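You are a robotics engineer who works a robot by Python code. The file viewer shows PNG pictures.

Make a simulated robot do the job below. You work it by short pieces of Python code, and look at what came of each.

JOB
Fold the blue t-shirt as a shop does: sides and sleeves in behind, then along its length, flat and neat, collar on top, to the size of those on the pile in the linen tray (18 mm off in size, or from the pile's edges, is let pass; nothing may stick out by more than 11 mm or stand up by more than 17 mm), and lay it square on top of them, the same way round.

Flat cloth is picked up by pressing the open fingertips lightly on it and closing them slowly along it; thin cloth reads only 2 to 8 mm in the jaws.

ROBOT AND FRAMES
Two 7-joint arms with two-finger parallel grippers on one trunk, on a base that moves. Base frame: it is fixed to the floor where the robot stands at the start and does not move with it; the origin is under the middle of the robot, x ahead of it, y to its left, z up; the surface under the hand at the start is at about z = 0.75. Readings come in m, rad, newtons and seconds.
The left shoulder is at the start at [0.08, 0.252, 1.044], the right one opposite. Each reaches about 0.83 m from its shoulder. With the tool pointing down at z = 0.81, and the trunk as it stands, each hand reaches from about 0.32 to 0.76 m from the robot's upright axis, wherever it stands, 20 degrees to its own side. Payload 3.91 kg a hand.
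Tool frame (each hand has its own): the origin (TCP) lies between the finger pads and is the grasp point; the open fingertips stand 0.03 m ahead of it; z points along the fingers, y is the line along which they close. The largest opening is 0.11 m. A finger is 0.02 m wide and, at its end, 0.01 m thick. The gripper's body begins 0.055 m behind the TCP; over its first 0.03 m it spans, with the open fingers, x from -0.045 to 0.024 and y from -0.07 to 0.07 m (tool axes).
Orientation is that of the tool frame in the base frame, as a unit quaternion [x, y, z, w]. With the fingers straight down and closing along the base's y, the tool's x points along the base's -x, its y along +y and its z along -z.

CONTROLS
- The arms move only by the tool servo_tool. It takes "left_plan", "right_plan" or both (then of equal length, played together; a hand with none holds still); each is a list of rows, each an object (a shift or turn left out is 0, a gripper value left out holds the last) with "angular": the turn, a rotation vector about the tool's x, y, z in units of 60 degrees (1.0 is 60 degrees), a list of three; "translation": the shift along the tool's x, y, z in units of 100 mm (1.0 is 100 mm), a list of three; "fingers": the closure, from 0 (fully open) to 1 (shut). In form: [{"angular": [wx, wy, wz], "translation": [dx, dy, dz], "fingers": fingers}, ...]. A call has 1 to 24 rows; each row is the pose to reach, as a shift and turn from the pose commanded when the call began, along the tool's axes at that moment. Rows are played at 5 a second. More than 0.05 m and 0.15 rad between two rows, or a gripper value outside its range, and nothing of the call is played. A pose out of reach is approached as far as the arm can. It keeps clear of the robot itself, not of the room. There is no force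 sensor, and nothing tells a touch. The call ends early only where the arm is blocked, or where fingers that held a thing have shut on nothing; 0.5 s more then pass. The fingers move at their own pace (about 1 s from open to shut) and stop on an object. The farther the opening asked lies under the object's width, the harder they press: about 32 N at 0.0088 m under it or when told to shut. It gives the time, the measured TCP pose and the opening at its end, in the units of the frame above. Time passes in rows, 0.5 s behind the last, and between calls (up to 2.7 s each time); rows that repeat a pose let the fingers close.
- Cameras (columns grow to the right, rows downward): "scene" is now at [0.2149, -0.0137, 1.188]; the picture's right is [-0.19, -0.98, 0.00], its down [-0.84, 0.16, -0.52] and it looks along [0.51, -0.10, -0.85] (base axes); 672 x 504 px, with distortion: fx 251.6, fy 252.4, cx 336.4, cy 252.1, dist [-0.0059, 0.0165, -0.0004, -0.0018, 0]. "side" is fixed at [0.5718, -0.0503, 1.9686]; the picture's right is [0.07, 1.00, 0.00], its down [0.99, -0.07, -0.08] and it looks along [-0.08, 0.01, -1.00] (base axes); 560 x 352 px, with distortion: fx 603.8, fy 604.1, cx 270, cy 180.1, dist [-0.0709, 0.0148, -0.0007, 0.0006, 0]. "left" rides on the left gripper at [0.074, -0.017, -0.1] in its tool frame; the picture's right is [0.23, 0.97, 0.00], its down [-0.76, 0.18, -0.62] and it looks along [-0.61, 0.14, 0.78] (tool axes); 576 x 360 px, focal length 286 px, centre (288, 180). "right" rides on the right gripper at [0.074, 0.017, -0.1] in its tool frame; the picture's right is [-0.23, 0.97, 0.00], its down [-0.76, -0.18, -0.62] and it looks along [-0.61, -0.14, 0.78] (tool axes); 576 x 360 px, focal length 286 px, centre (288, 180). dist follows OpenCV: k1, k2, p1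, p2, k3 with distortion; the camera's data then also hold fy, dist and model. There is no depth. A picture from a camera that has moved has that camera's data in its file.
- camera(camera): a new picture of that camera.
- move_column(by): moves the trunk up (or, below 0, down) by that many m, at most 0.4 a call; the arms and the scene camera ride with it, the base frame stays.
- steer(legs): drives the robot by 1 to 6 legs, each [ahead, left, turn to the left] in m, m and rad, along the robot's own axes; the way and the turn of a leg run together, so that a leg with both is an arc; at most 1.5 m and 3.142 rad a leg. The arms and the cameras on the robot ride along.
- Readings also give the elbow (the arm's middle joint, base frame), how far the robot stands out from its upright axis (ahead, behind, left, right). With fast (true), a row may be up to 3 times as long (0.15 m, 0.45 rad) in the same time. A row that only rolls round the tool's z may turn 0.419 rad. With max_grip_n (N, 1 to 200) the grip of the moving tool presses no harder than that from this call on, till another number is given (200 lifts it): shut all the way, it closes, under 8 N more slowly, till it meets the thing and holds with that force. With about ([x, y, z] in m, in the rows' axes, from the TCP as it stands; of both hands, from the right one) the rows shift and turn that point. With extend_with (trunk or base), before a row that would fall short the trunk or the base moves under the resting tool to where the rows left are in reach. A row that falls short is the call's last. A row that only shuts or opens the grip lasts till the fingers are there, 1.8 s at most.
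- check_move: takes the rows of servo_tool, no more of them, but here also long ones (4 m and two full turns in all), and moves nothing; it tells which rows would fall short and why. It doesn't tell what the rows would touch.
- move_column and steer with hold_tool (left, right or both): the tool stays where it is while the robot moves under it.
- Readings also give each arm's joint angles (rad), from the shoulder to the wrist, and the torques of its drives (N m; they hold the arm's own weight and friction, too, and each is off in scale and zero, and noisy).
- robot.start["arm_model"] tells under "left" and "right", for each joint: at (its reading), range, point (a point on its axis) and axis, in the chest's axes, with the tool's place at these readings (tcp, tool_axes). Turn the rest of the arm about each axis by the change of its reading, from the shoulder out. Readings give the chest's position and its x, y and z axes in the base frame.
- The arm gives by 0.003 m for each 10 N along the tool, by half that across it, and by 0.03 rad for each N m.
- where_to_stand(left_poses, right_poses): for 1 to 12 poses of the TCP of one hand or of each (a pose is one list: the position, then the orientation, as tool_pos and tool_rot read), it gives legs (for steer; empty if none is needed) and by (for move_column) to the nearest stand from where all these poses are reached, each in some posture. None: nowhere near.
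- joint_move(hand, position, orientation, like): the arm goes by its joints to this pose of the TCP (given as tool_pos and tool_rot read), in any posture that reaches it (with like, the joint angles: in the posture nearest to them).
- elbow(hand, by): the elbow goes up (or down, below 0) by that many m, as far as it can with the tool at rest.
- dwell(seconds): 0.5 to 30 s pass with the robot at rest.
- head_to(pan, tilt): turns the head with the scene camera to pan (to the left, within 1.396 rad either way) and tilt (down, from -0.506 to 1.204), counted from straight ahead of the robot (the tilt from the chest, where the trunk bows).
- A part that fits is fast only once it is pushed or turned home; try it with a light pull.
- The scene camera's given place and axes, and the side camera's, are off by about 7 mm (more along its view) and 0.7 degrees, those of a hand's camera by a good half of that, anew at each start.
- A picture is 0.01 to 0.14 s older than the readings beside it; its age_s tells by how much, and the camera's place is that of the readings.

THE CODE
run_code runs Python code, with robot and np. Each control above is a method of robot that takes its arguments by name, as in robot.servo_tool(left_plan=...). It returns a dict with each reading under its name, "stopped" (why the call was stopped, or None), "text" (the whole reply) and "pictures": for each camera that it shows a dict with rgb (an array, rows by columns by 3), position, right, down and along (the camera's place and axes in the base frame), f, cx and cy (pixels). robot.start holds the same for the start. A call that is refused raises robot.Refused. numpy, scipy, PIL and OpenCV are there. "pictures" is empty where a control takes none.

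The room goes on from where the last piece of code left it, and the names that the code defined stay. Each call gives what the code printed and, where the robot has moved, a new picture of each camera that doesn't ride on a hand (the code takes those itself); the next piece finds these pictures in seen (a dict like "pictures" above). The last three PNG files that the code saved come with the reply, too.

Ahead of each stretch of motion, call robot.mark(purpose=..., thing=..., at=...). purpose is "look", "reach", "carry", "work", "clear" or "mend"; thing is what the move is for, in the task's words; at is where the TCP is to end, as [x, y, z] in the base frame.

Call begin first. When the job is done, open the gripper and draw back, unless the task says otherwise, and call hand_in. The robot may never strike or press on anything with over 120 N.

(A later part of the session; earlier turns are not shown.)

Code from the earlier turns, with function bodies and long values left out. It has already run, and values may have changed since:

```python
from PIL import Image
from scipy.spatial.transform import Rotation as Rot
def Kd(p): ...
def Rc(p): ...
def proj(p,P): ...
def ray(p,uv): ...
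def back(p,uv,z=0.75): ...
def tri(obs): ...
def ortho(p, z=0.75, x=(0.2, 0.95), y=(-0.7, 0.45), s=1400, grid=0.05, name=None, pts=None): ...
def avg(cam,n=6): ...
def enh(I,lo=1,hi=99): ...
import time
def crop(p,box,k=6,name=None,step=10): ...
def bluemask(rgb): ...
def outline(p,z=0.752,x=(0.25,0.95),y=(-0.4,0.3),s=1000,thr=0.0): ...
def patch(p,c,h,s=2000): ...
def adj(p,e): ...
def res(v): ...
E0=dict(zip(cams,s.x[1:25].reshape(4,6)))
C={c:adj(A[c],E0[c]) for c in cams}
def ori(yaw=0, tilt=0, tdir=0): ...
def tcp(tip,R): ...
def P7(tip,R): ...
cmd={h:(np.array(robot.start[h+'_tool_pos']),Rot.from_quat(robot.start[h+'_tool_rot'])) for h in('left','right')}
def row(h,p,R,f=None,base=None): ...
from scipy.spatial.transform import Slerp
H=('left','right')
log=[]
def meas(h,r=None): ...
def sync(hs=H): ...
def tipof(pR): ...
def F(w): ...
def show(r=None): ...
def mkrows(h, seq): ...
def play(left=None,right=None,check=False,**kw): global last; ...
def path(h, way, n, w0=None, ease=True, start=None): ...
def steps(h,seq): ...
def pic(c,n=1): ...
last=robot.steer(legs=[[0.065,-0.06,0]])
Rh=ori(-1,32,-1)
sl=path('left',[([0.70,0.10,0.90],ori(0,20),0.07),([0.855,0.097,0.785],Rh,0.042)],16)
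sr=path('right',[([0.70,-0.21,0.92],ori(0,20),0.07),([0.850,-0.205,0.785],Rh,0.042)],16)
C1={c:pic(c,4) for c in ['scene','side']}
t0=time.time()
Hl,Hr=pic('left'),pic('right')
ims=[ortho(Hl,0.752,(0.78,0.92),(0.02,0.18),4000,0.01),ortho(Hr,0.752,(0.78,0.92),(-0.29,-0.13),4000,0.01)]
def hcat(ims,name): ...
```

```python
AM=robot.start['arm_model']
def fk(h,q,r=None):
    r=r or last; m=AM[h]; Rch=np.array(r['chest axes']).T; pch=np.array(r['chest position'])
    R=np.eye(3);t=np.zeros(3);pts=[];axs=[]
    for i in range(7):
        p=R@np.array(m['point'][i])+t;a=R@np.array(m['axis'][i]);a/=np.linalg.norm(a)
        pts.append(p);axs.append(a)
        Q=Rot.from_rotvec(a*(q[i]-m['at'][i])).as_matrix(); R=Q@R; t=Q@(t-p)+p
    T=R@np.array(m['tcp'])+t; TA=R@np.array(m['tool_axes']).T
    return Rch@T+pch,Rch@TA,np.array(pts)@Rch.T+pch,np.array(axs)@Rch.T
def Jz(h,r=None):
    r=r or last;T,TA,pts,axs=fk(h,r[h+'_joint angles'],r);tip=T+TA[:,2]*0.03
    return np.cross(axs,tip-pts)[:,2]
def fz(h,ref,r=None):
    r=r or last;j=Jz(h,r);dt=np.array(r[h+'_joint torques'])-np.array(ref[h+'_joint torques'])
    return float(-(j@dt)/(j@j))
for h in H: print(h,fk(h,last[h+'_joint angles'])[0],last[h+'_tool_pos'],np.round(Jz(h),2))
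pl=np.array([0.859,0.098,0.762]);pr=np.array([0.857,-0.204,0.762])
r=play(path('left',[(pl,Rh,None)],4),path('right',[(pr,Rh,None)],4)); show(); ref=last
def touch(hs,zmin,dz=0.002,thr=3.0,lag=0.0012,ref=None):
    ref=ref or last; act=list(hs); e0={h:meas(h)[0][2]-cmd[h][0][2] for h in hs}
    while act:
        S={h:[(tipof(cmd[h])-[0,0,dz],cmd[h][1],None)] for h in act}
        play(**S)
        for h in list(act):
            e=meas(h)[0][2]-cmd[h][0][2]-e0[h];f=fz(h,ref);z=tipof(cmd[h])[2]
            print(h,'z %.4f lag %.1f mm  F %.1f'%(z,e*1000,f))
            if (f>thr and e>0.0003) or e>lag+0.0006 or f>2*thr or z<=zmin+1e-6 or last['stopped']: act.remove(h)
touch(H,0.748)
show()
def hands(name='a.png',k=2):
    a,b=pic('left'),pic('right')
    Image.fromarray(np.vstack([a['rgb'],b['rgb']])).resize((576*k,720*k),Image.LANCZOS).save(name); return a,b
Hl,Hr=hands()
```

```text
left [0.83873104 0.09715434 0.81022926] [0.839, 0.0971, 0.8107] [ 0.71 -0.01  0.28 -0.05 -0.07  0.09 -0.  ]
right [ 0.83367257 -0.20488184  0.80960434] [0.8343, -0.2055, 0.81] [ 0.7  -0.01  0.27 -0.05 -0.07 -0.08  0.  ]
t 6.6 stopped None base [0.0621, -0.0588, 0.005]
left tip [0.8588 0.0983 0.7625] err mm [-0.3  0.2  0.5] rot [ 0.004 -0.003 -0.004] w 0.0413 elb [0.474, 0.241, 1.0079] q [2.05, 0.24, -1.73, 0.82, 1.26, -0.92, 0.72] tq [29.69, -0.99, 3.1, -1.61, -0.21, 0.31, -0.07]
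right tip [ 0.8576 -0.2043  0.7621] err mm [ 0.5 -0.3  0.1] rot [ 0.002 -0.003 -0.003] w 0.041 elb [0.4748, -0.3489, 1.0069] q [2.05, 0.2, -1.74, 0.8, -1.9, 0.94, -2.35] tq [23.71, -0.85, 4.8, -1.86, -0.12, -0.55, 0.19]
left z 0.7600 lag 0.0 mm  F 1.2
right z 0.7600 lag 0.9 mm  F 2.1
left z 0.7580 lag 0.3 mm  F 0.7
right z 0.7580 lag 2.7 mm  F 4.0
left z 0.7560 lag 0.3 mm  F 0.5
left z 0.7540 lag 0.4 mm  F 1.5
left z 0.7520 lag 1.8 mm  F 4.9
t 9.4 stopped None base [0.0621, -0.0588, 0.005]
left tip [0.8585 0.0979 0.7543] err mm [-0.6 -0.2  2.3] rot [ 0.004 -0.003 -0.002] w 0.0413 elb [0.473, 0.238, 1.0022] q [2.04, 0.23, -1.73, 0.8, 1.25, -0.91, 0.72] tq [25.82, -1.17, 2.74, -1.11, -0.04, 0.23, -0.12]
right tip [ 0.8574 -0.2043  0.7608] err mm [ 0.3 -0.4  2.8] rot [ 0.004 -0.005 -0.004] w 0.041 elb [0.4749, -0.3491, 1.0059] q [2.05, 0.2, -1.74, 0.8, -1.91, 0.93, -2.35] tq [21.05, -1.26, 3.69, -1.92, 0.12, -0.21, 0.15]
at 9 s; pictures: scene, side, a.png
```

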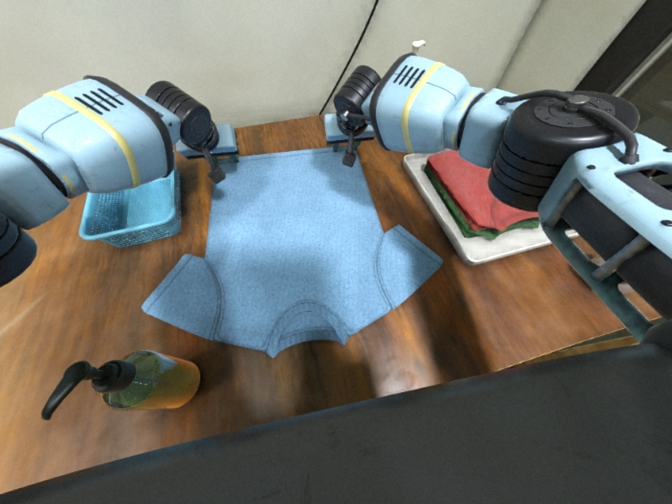

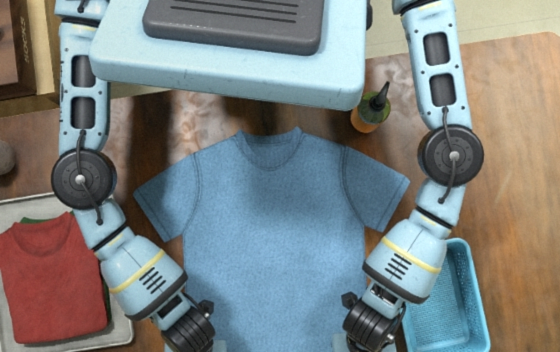

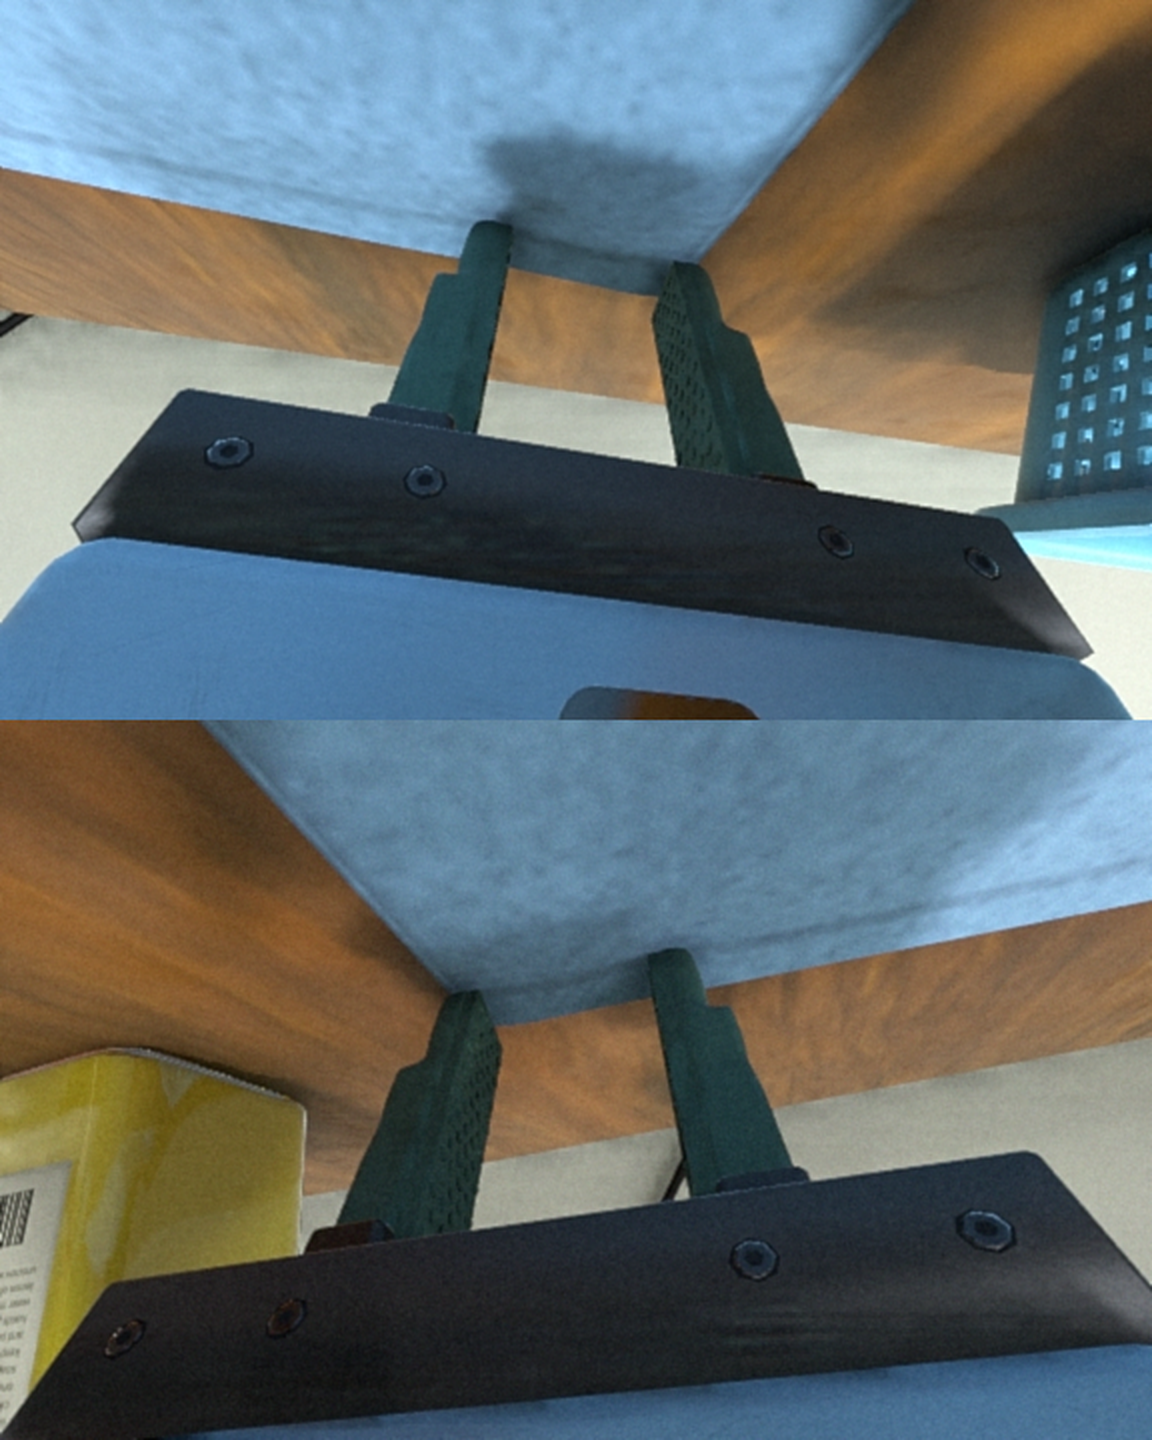

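```python
def hold(h,ws): return [(tipof(cmd[h]),cmd[h][1],w) for w in ws]
ws=[0.036,0.031,0.026,0.021,0.016,0.010,0.0,0.0]
r=play(hold('left',ws),hold('right',ws)); show(); print([fz(h,ref) for h in H])
Hl,Hr=hands()
```

```text
t 17.2 stopped None base [0.0621, -0.0588, 0.005]
left tip [0.8581 0.0961 0.7546] err mm [-1.  -1.8  2.6] rot [-0.001 -0.003 -0.008] w 0.0032 elb [0.473, 0.239, 1.0019] q [2.04, 0.23, -1.72, 0.8, 1.25, -0.91, 0.71] tq [26.44, 1.22, 2.09, -2.91, -0.39, -0.29, -0.12]
right tip [ 0.8571 -0.2026  0.7609] err mm [0.1 1.3 2.9] rot [ 0.002 -0.001  0.003] w 0.007 elb [0.475, -0.3469, 1.0059] q [2.05, 0.19, -1.74, 0.79, -1.9, 0.94, -2.36] tq [20.74, 0.65, 3.17, -2.86, -0.23, 0.16, 0.1]
[4.421334854669814, 4.370766521459778]
at 17 s; pictures: scene, side, a.png
```

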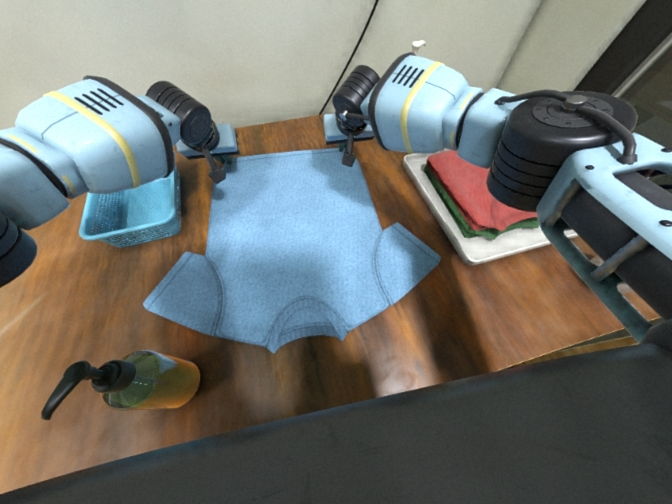

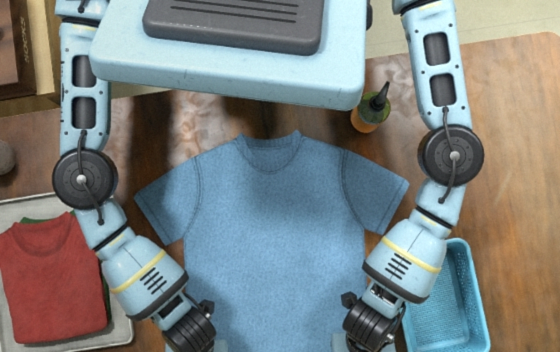

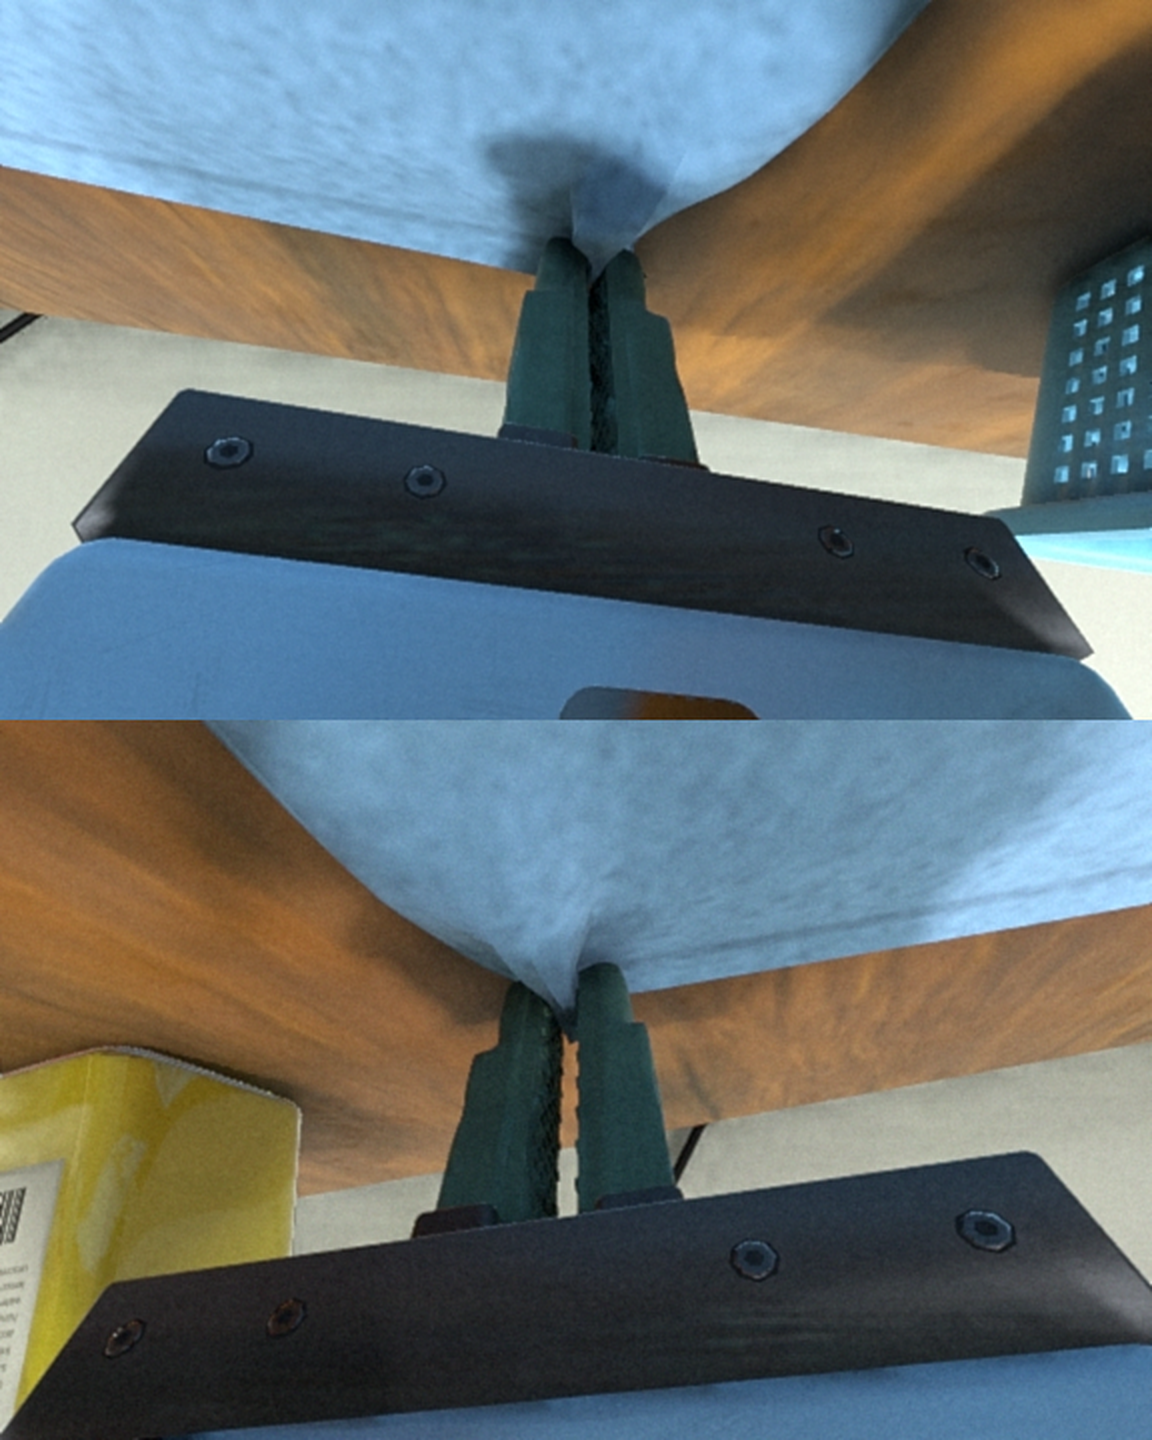

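```python
robot.mark(purpose='work',thing='blue t-shirt, turning it face down',at=[0.6,0.08,1.28])
sl=path('left',[([0.84,0.094,0.79],Rh,None),([0.68,0.088,0.96],ori(0,35),None)],10)
sr=path('right',[([0.838,-0.199,0.795],Rh,None),([0.68,-0.202,0.965],ori(0,35),None)],10)
print(steps('left',sl),steps('right',sr)); play(sl,sr,check=True)
t0=time.time(); r=play(sl,sr); print(time.time()-t0); show()
Hl,Hr=hands()
```

```text
(np.float64(0.035), 0.008) (np.float64(0.035), 0.008)
every row is in reach
16.13392472267151
t 19.7 stopped None base [0.0621, -0.0588, 0.005]
left tip [0.68   0.0877 0.9607] err mm [-0.1 -0.3  0.6] rot [ 0.001 -0.003 -0.004] w 0.0032 elb [0.418, 0.3651, 1.13] q [2.47, 0.64, -1.68, 1.86, 1.26, -1.37, 1.26] tq [22.27, -1.74, 4.57, -3.84, -0.6, -0.07, -0.17]
right tip [ 0.6798 -0.2023  0.9652] err mm [-0.3 -0.3  0.1] rot [ 0.003 -0.005 -0.003] w 0.0029 elb [0.4199, -0.48, 1.1341] q [2.48, 0.62, -1.68, 1.85, -1.88, 1.38, -1.86] tq [18.73, -1.12, 7.63, -3.7, -0.38, -0.05, 0.13]
at 20 s; pictures: scene, side, a.png
```

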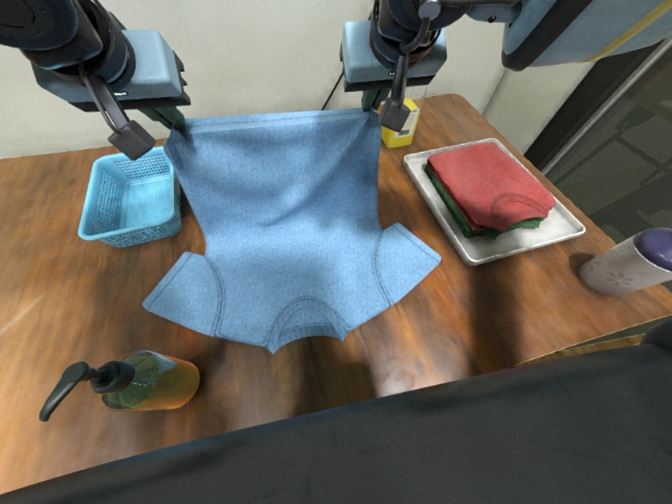

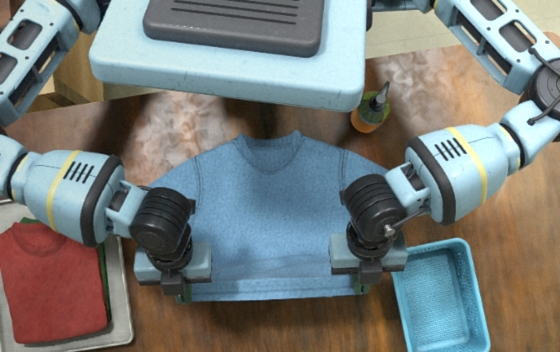

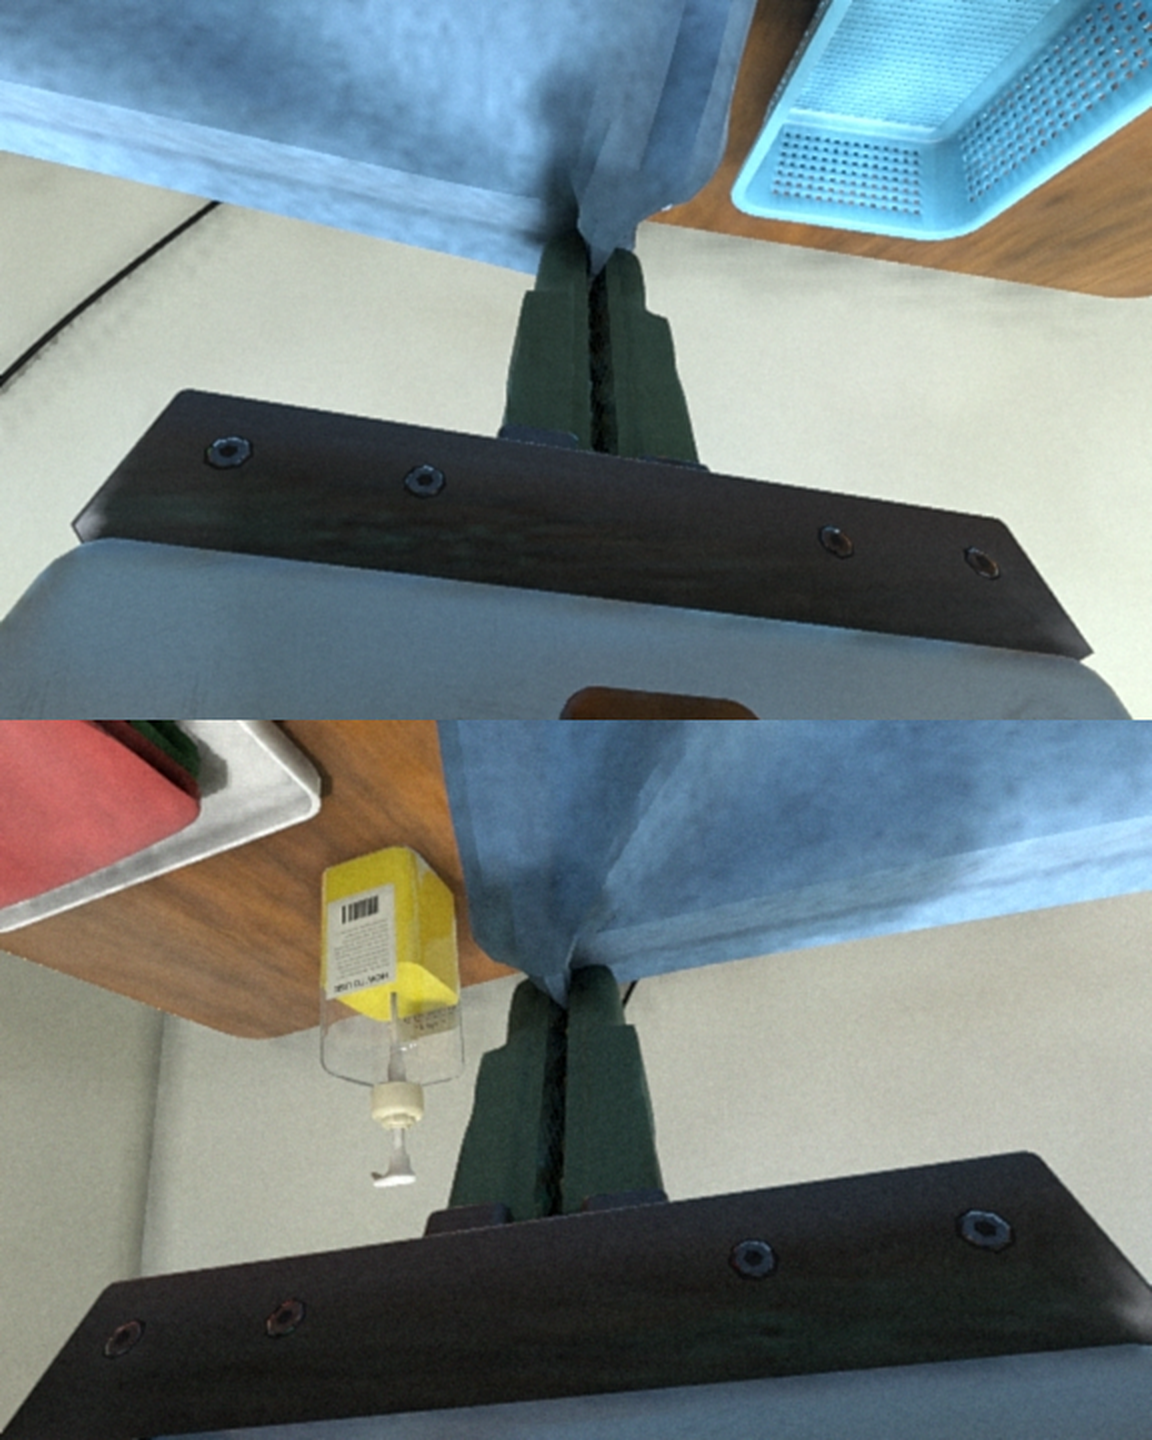

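```python
sl=path('left',[([0.655,0.078,1.10],ori(0,42),None),([0.68,0.066,1.24],ori(0,55),None),([0.79,0.062,1.275],ori(2,62),None)],18)
sr=path('right',[([0.655,-0.212,1.105],ori(0,42),None),([0.683,-0.224,1.245],ori(0,55),None),([0.80,-0.228,1.28],ori(2,62),None)],18)
print(steps('left',sl),steps('right',sr)); c=play(sl,sr,check=True)
if 'every row' in c['text']:
    r=play(sl,sr); show(); Hl,Hr=hands()
```

```text
(np.float64(0.032), 0.045) (np.float64(0.033), 0.046)
every row is in reach
t 25.1 stopped None base [0.062, -0.0588, 0.005]
left tip [0.7895 0.0614 1.2756] err mm [-0.5 -0.5  0.5] rot [ 0.002 -0.003 -0.003] w 0.0032 elb [0.4241, 0.2601, 1.215] q [2.68, 0.3, -1.36, 1.12, 1.08, -1.37, 0.84] tq [23.1, 0.72, 3.23, -3.37, -0.92, 0.43, -0.05]
right tip [ 0.7995 -0.2278  1.2801] err mm [-0.5  0.4  0.1] rot [-0.006 -0.    -0.006] w 0.0029 elb [0.4189, -0.404, 1.2121] q [2.68, 0.36, -1.36, 1.09, -2.04, 1.34, -2.45] tq [20.04, -0.06, 4.97, -2.5, -0.59, -0.53, 0.18]
at 25 s; pictures: scene, side, a.png
```

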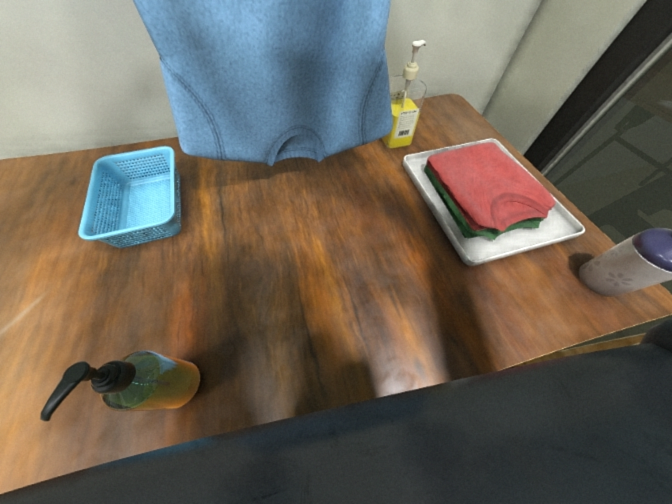

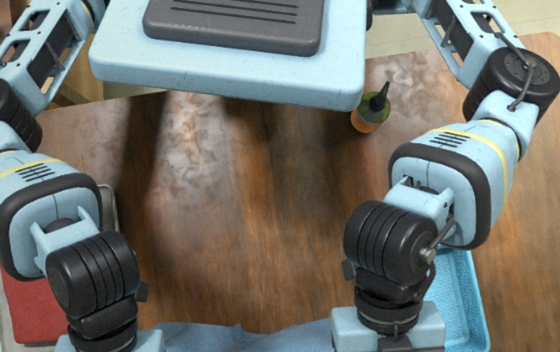

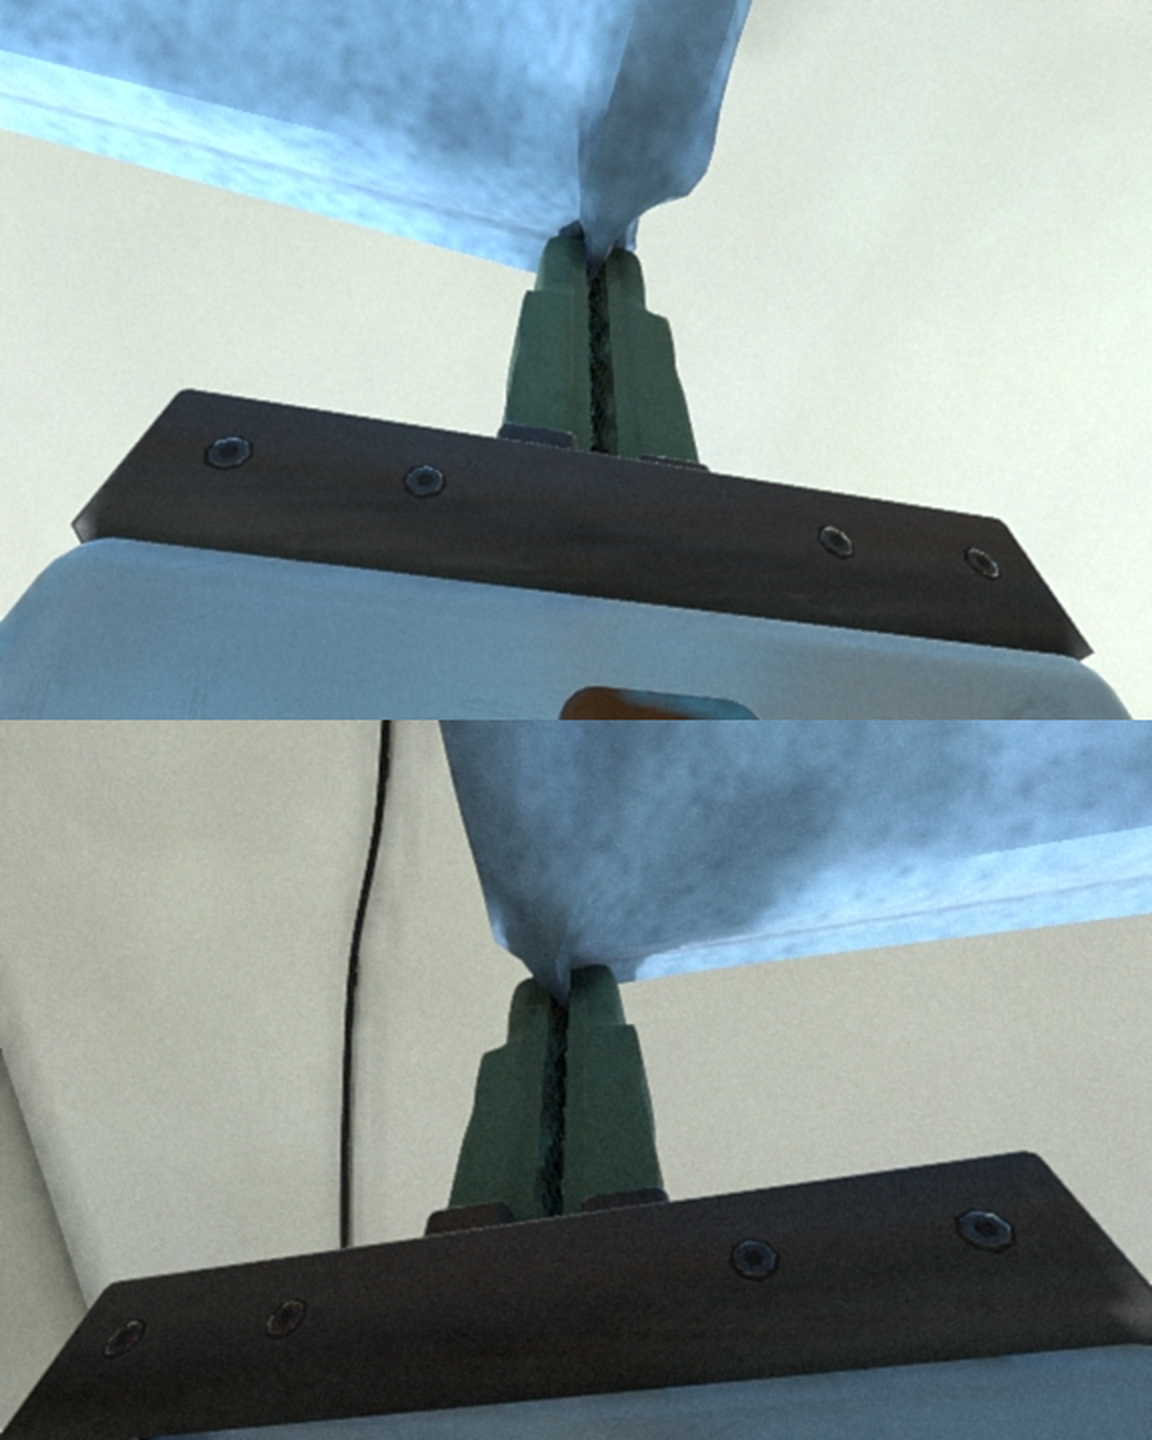

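```python
Sc,Sd=pic('scene',2),pic('side',2)
crop(Sc,(120,0,440,190),5,'a.png',20); crop(Sd,(130,290,350,352),7,'b.png')
for uv in [(271,165),(320,162),(184,152),(390,130)]:
    D=ray(Sc,uv)[0]; print(uv,[np.round(Sc['position']+D*(x-Sc['position'][0])/D[0],3) for x in (0.77,0.79,0.83,0.87)])
```

```text
(271, 165) [array([ 0.77 , -0.017,  0.793]), array([ 0.79 , -0.015,  0.777]), array([ 0.83 , -0.01 ,  0.745]), array([ 0.87 , -0.005,  0.713])]
(320, 162) [array([ 0.77 , -0.13 ,  0.785]), array([ 0.79 , -0.132,  0.769]), array([ 0.83 , -0.137,  0.736]), array([ 0.87 , -0.141,  0.703])]
(184, 152) [array([0.77 , 0.144, 0.849]), array([0.79 , 0.153, 0.835]), array([0.83 , 0.171, 0.808]), array([0.87 , 0.189, 0.78 ])]
(390, 130) [array([ 0.77 , -0.289,  0.848]), array([ 0.79 , -0.298,  0.834]), array([ 0.83 , -0.316,  0.806]), array([ 0.87 , -0.333,  0.778])]
at 28 s; pictures: a.png, b.png
```

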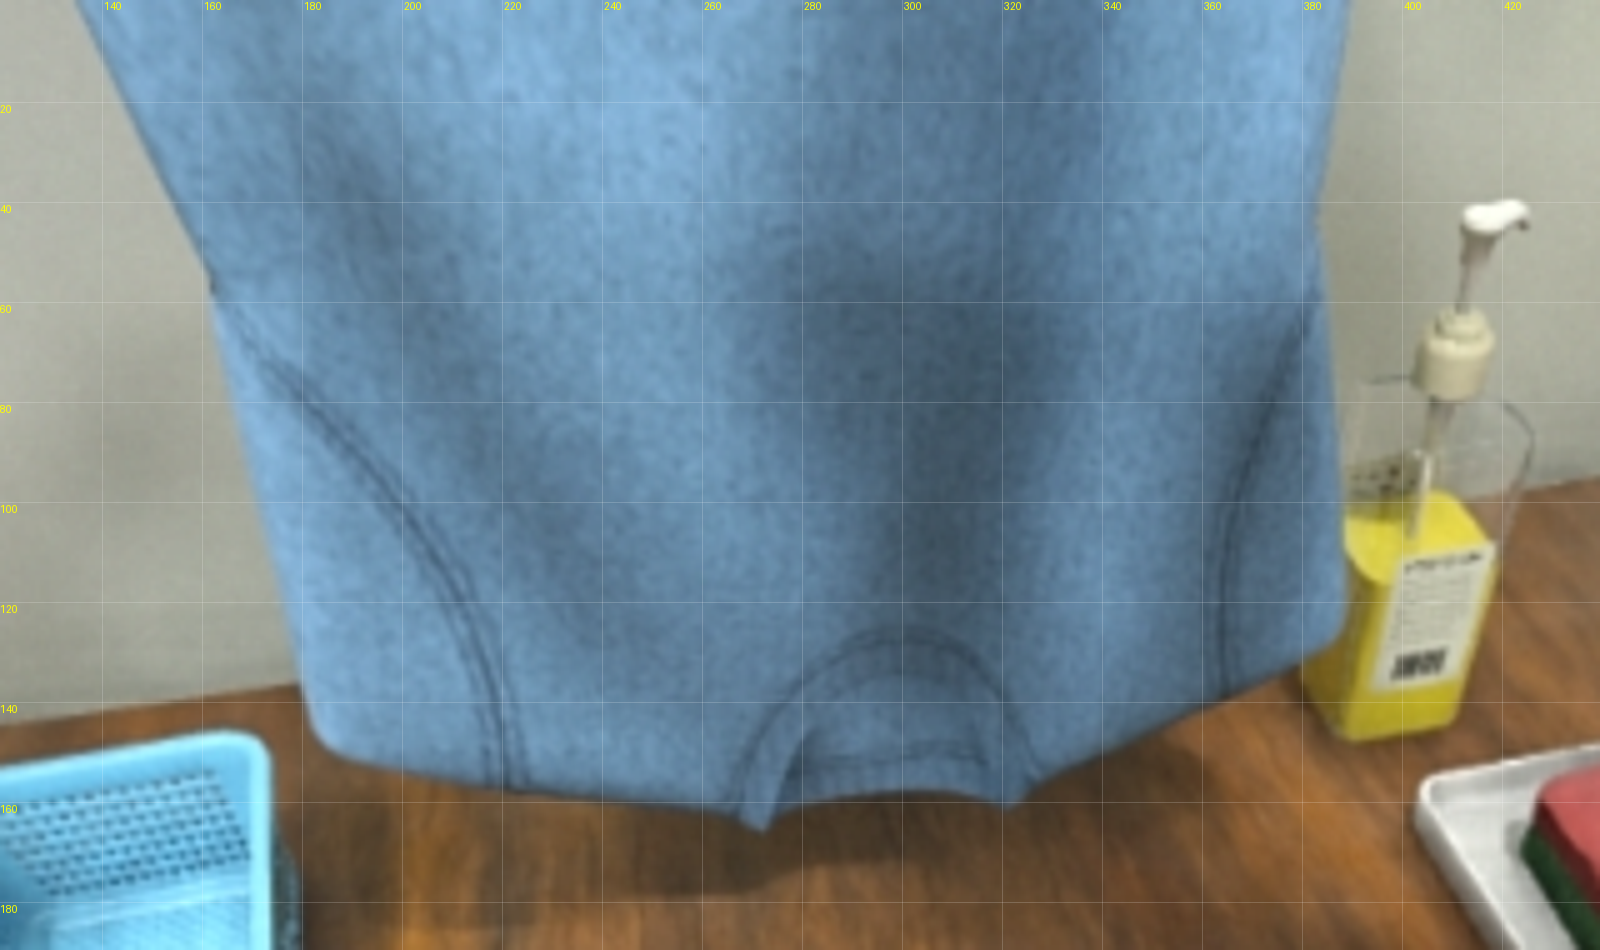

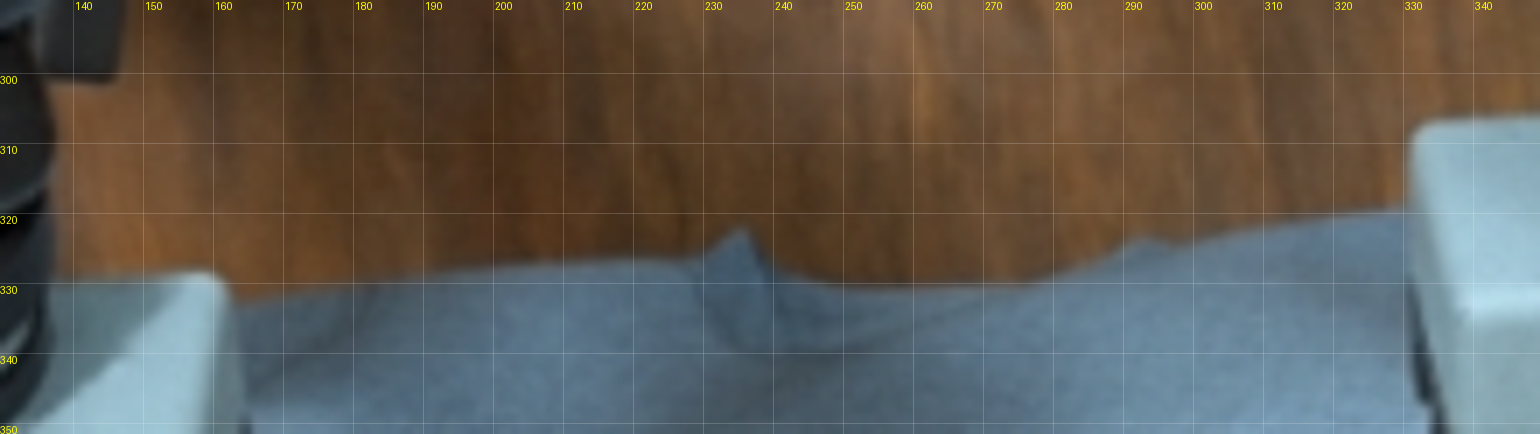

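```python
def pair(c,ang,half,tilt,dzr=0.005,wl=None,wr=None,yaw=None):
    a=np.radians(ang);v=np.array([-np.sin(a),np.cos(a),0]);c=np.array(c,float)
    R=ori(ang if yaw is None else yaw,tilt,ang)
    return (c+v*half,R,wl),(c-v*half+[0,0,dzr],R,wr)
def pairpath(ways,n,**kw):
    return path('left',[w[0] for w in ways],n,**kw),path('right',[w[1] for w in ways],n,**kw)
robot.mark(purpose='work',thing='blue t-shirt, laying it face down',at=[0.30,0.02,0.79])
sl,sr=pairpath([pair([0.852,-0.076,1.245],4,0.145,66),pair([0.835,-0.077,1.222],5,0.145,65),pair([0.78,-0.082,1.198],5,0.145,62),pair([0.745,-0.085,1.165],5,0.145,58)],16)
print(steps('left',sl),steps('right',sr)); c=play(sl,sr,check=True)
if 'every row' in c['text']:
    r=play(sl,sr); show(); Sc=pic('scene'); crop(Sc,(120,40,440,240),5,'a.png',20)
```

```text
(np.float64(0.017), 0.021) (np.float64(0.017), 0.02)
every row is in reach
t 32.3 stopped None base [0.0621, -0.0588, 0.005]
left tip [0.7318 0.0592 1.1649] err mm [-0.5 -0.3 -0.1] rot [0.001 0.001 0.002] w 0.0032 elb [0.4281, 0.309, 1.179] q [2.59, 0.45, -1.43, 1.6, 1.02, -1.54, 1.19] tq [22.86, -0.43, 3.5, -4.24, -1.02, 0.04, -0.1]
right tip [ 0.7576 -0.2296  1.1695] err mm [ 0.  -0.1 -0.5] rot [ 0.001  0.001 -0.002] w 0.0029 elb [0.413, -0.4771, 1.157] q [2.54, 0.6, -1.37, 1.57, -2.04, 1.34, -2.23] tq [19.01, -1.61, 7.01, -3.85, -0.55, -0.49, 0.11]
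at 32 s; pictures: scene, side, a.png
```

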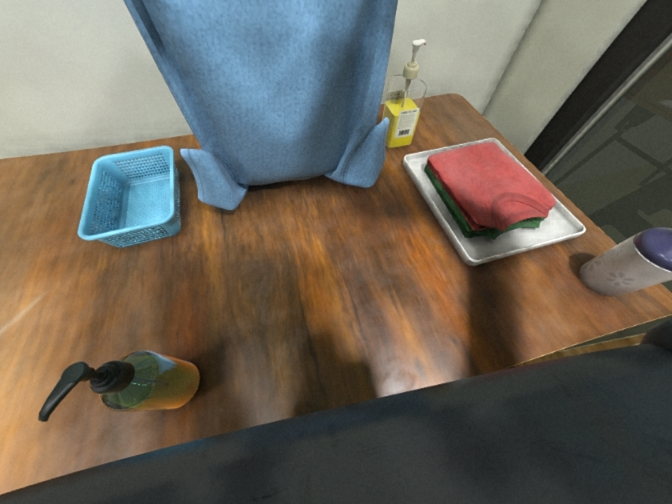

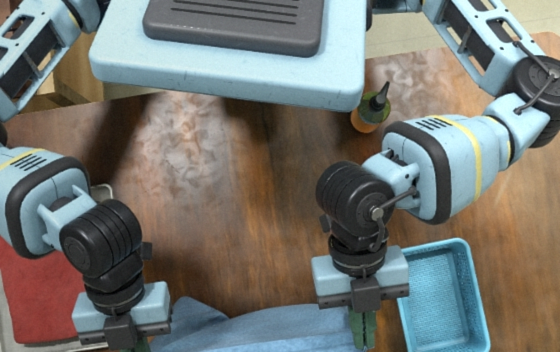

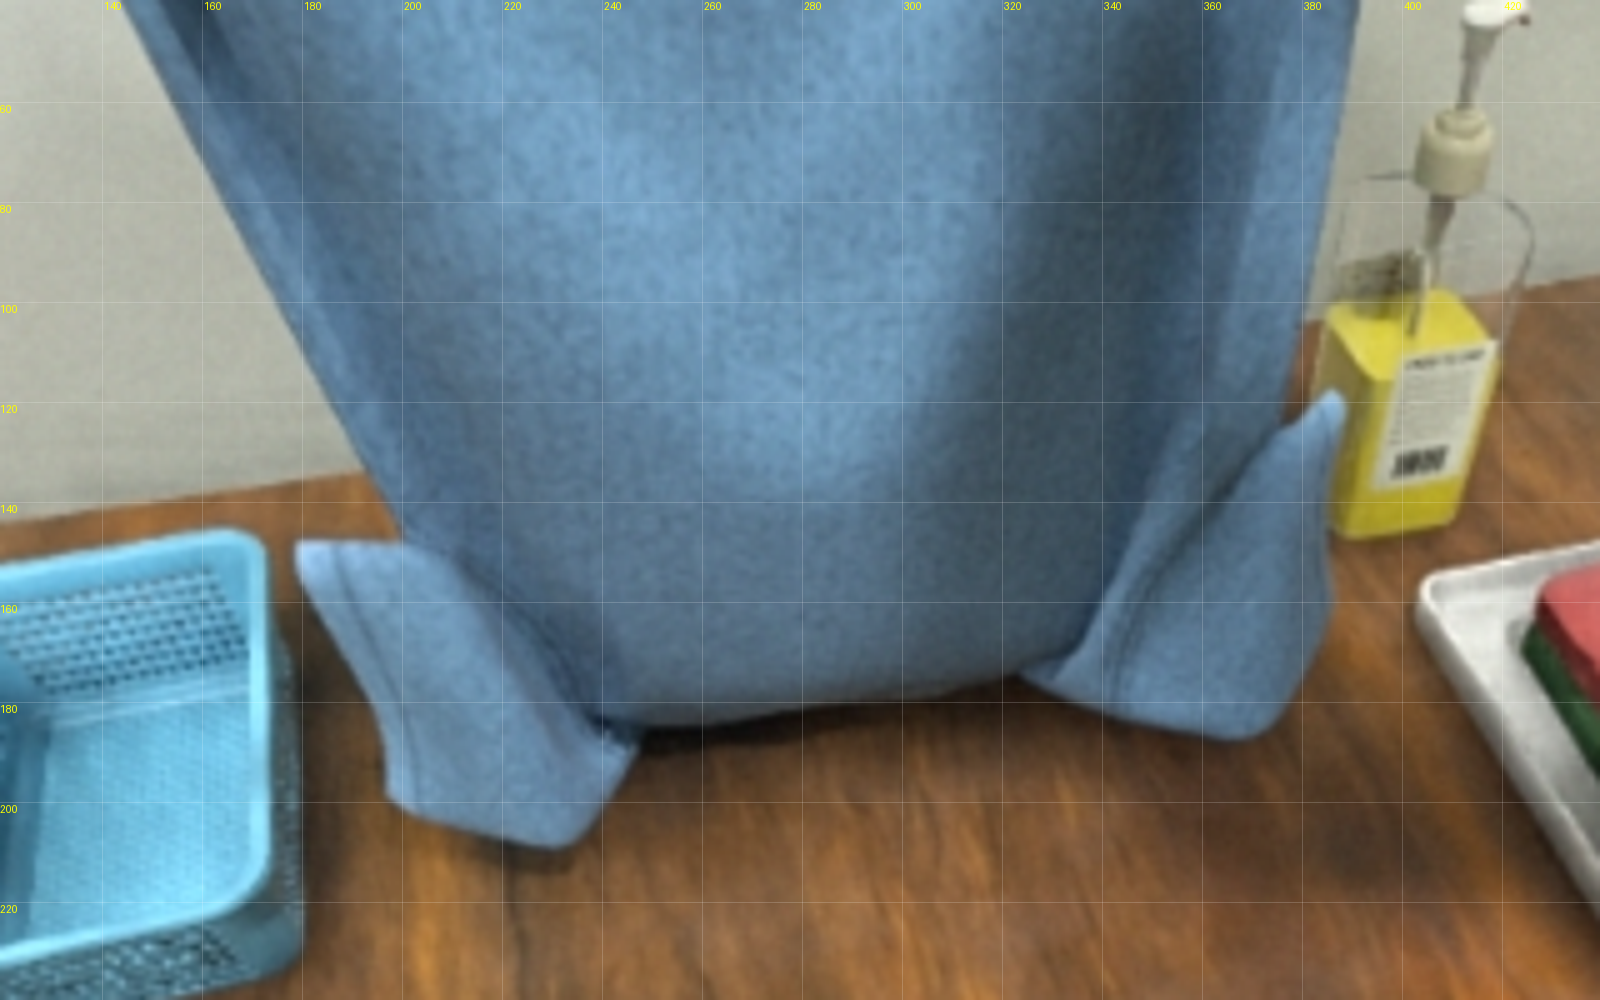

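```python
Sc,Sd=pic('scene',2),pic('side',2)
for uv in [(247,188),(233,209),(197,199),(179,149),(200,148),(324,175),(369,187),(386,160),(386,118),(280,183)]:
    print(uv,[np.round(back(Sc,[uv],z)[0],3).tolist() for z in (0.752,0.78,0.82,0.86)])
crop(Sd,(130,270,400,352),6,'b.png'); Hl,Hr=hands()
print(back(Sd,[(183,297),(230,316)],0.755))
```

```text
(247, 188) [[0.75, 0.048, 0.752], [0.72, 0.04, 0.78], [0.677, 0.029, 0.82], [0.634, 0.017, 0.86]]
(233, 209) [[0.691, 0.079, 0.752], [0.665, 0.069, 0.78], [0.627, 0.055, 0.82], [0.589, 0.04, 0.86]]
(197, 199) [[0.736, 0.16, 0.752], [0.706, 0.144, 0.78], [0.665, 0.123, 0.82], [0.623, 0.101, 0.86]]
(179, 149) [[0.923, 0.221, 0.752], [0.882, 0.202, 0.78], [0.823, 0.174, 0.82], [0.764, 0.147, 0.86]]
(200, 148) [[0.918, 0.168, 0.752], [0.877, 0.152, 0.78], [0.819, 0.13, 0.82], [0.76, 0.107, 0.86]]
(324, 175) [[0.761, -0.137, 0.752], [0.73, -0.133, 0.78], [0.686, -0.127, 0.82], [0.642, -0.121, 0.86]]
(369, 187) [[0.702, -0.235, 0.752], [0.675, -0.224, 0.78], [0.636, -0.21, 0.82], [0.598, -0.195, 0.86]]
(386, 160) [[0.787, -0.302, 0.752], [0.754, -0.287, 0.78], [0.708, -0.266, 0.82], [0.661, -0.245, 0.86]]
(386, 118) [[0.964, -0.355, 0.752], [0.92, -0.336, 0.78], [0.857, -0.311, 0.82], [0.794, -0.285, 0.86]]
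(280, 183) [[0.753, -0.029, 0.752], [0.723, -0.032, 0.78], [0.679, -0.036, 0.82], [0.636, -0.041, 0.86]]
[[ 0.69708073 -0.23741762  0.755     ]
 [ 0.74016037 -0.14558582  0.755     ]]
at 35 s; pictures: b.png, a.png
```

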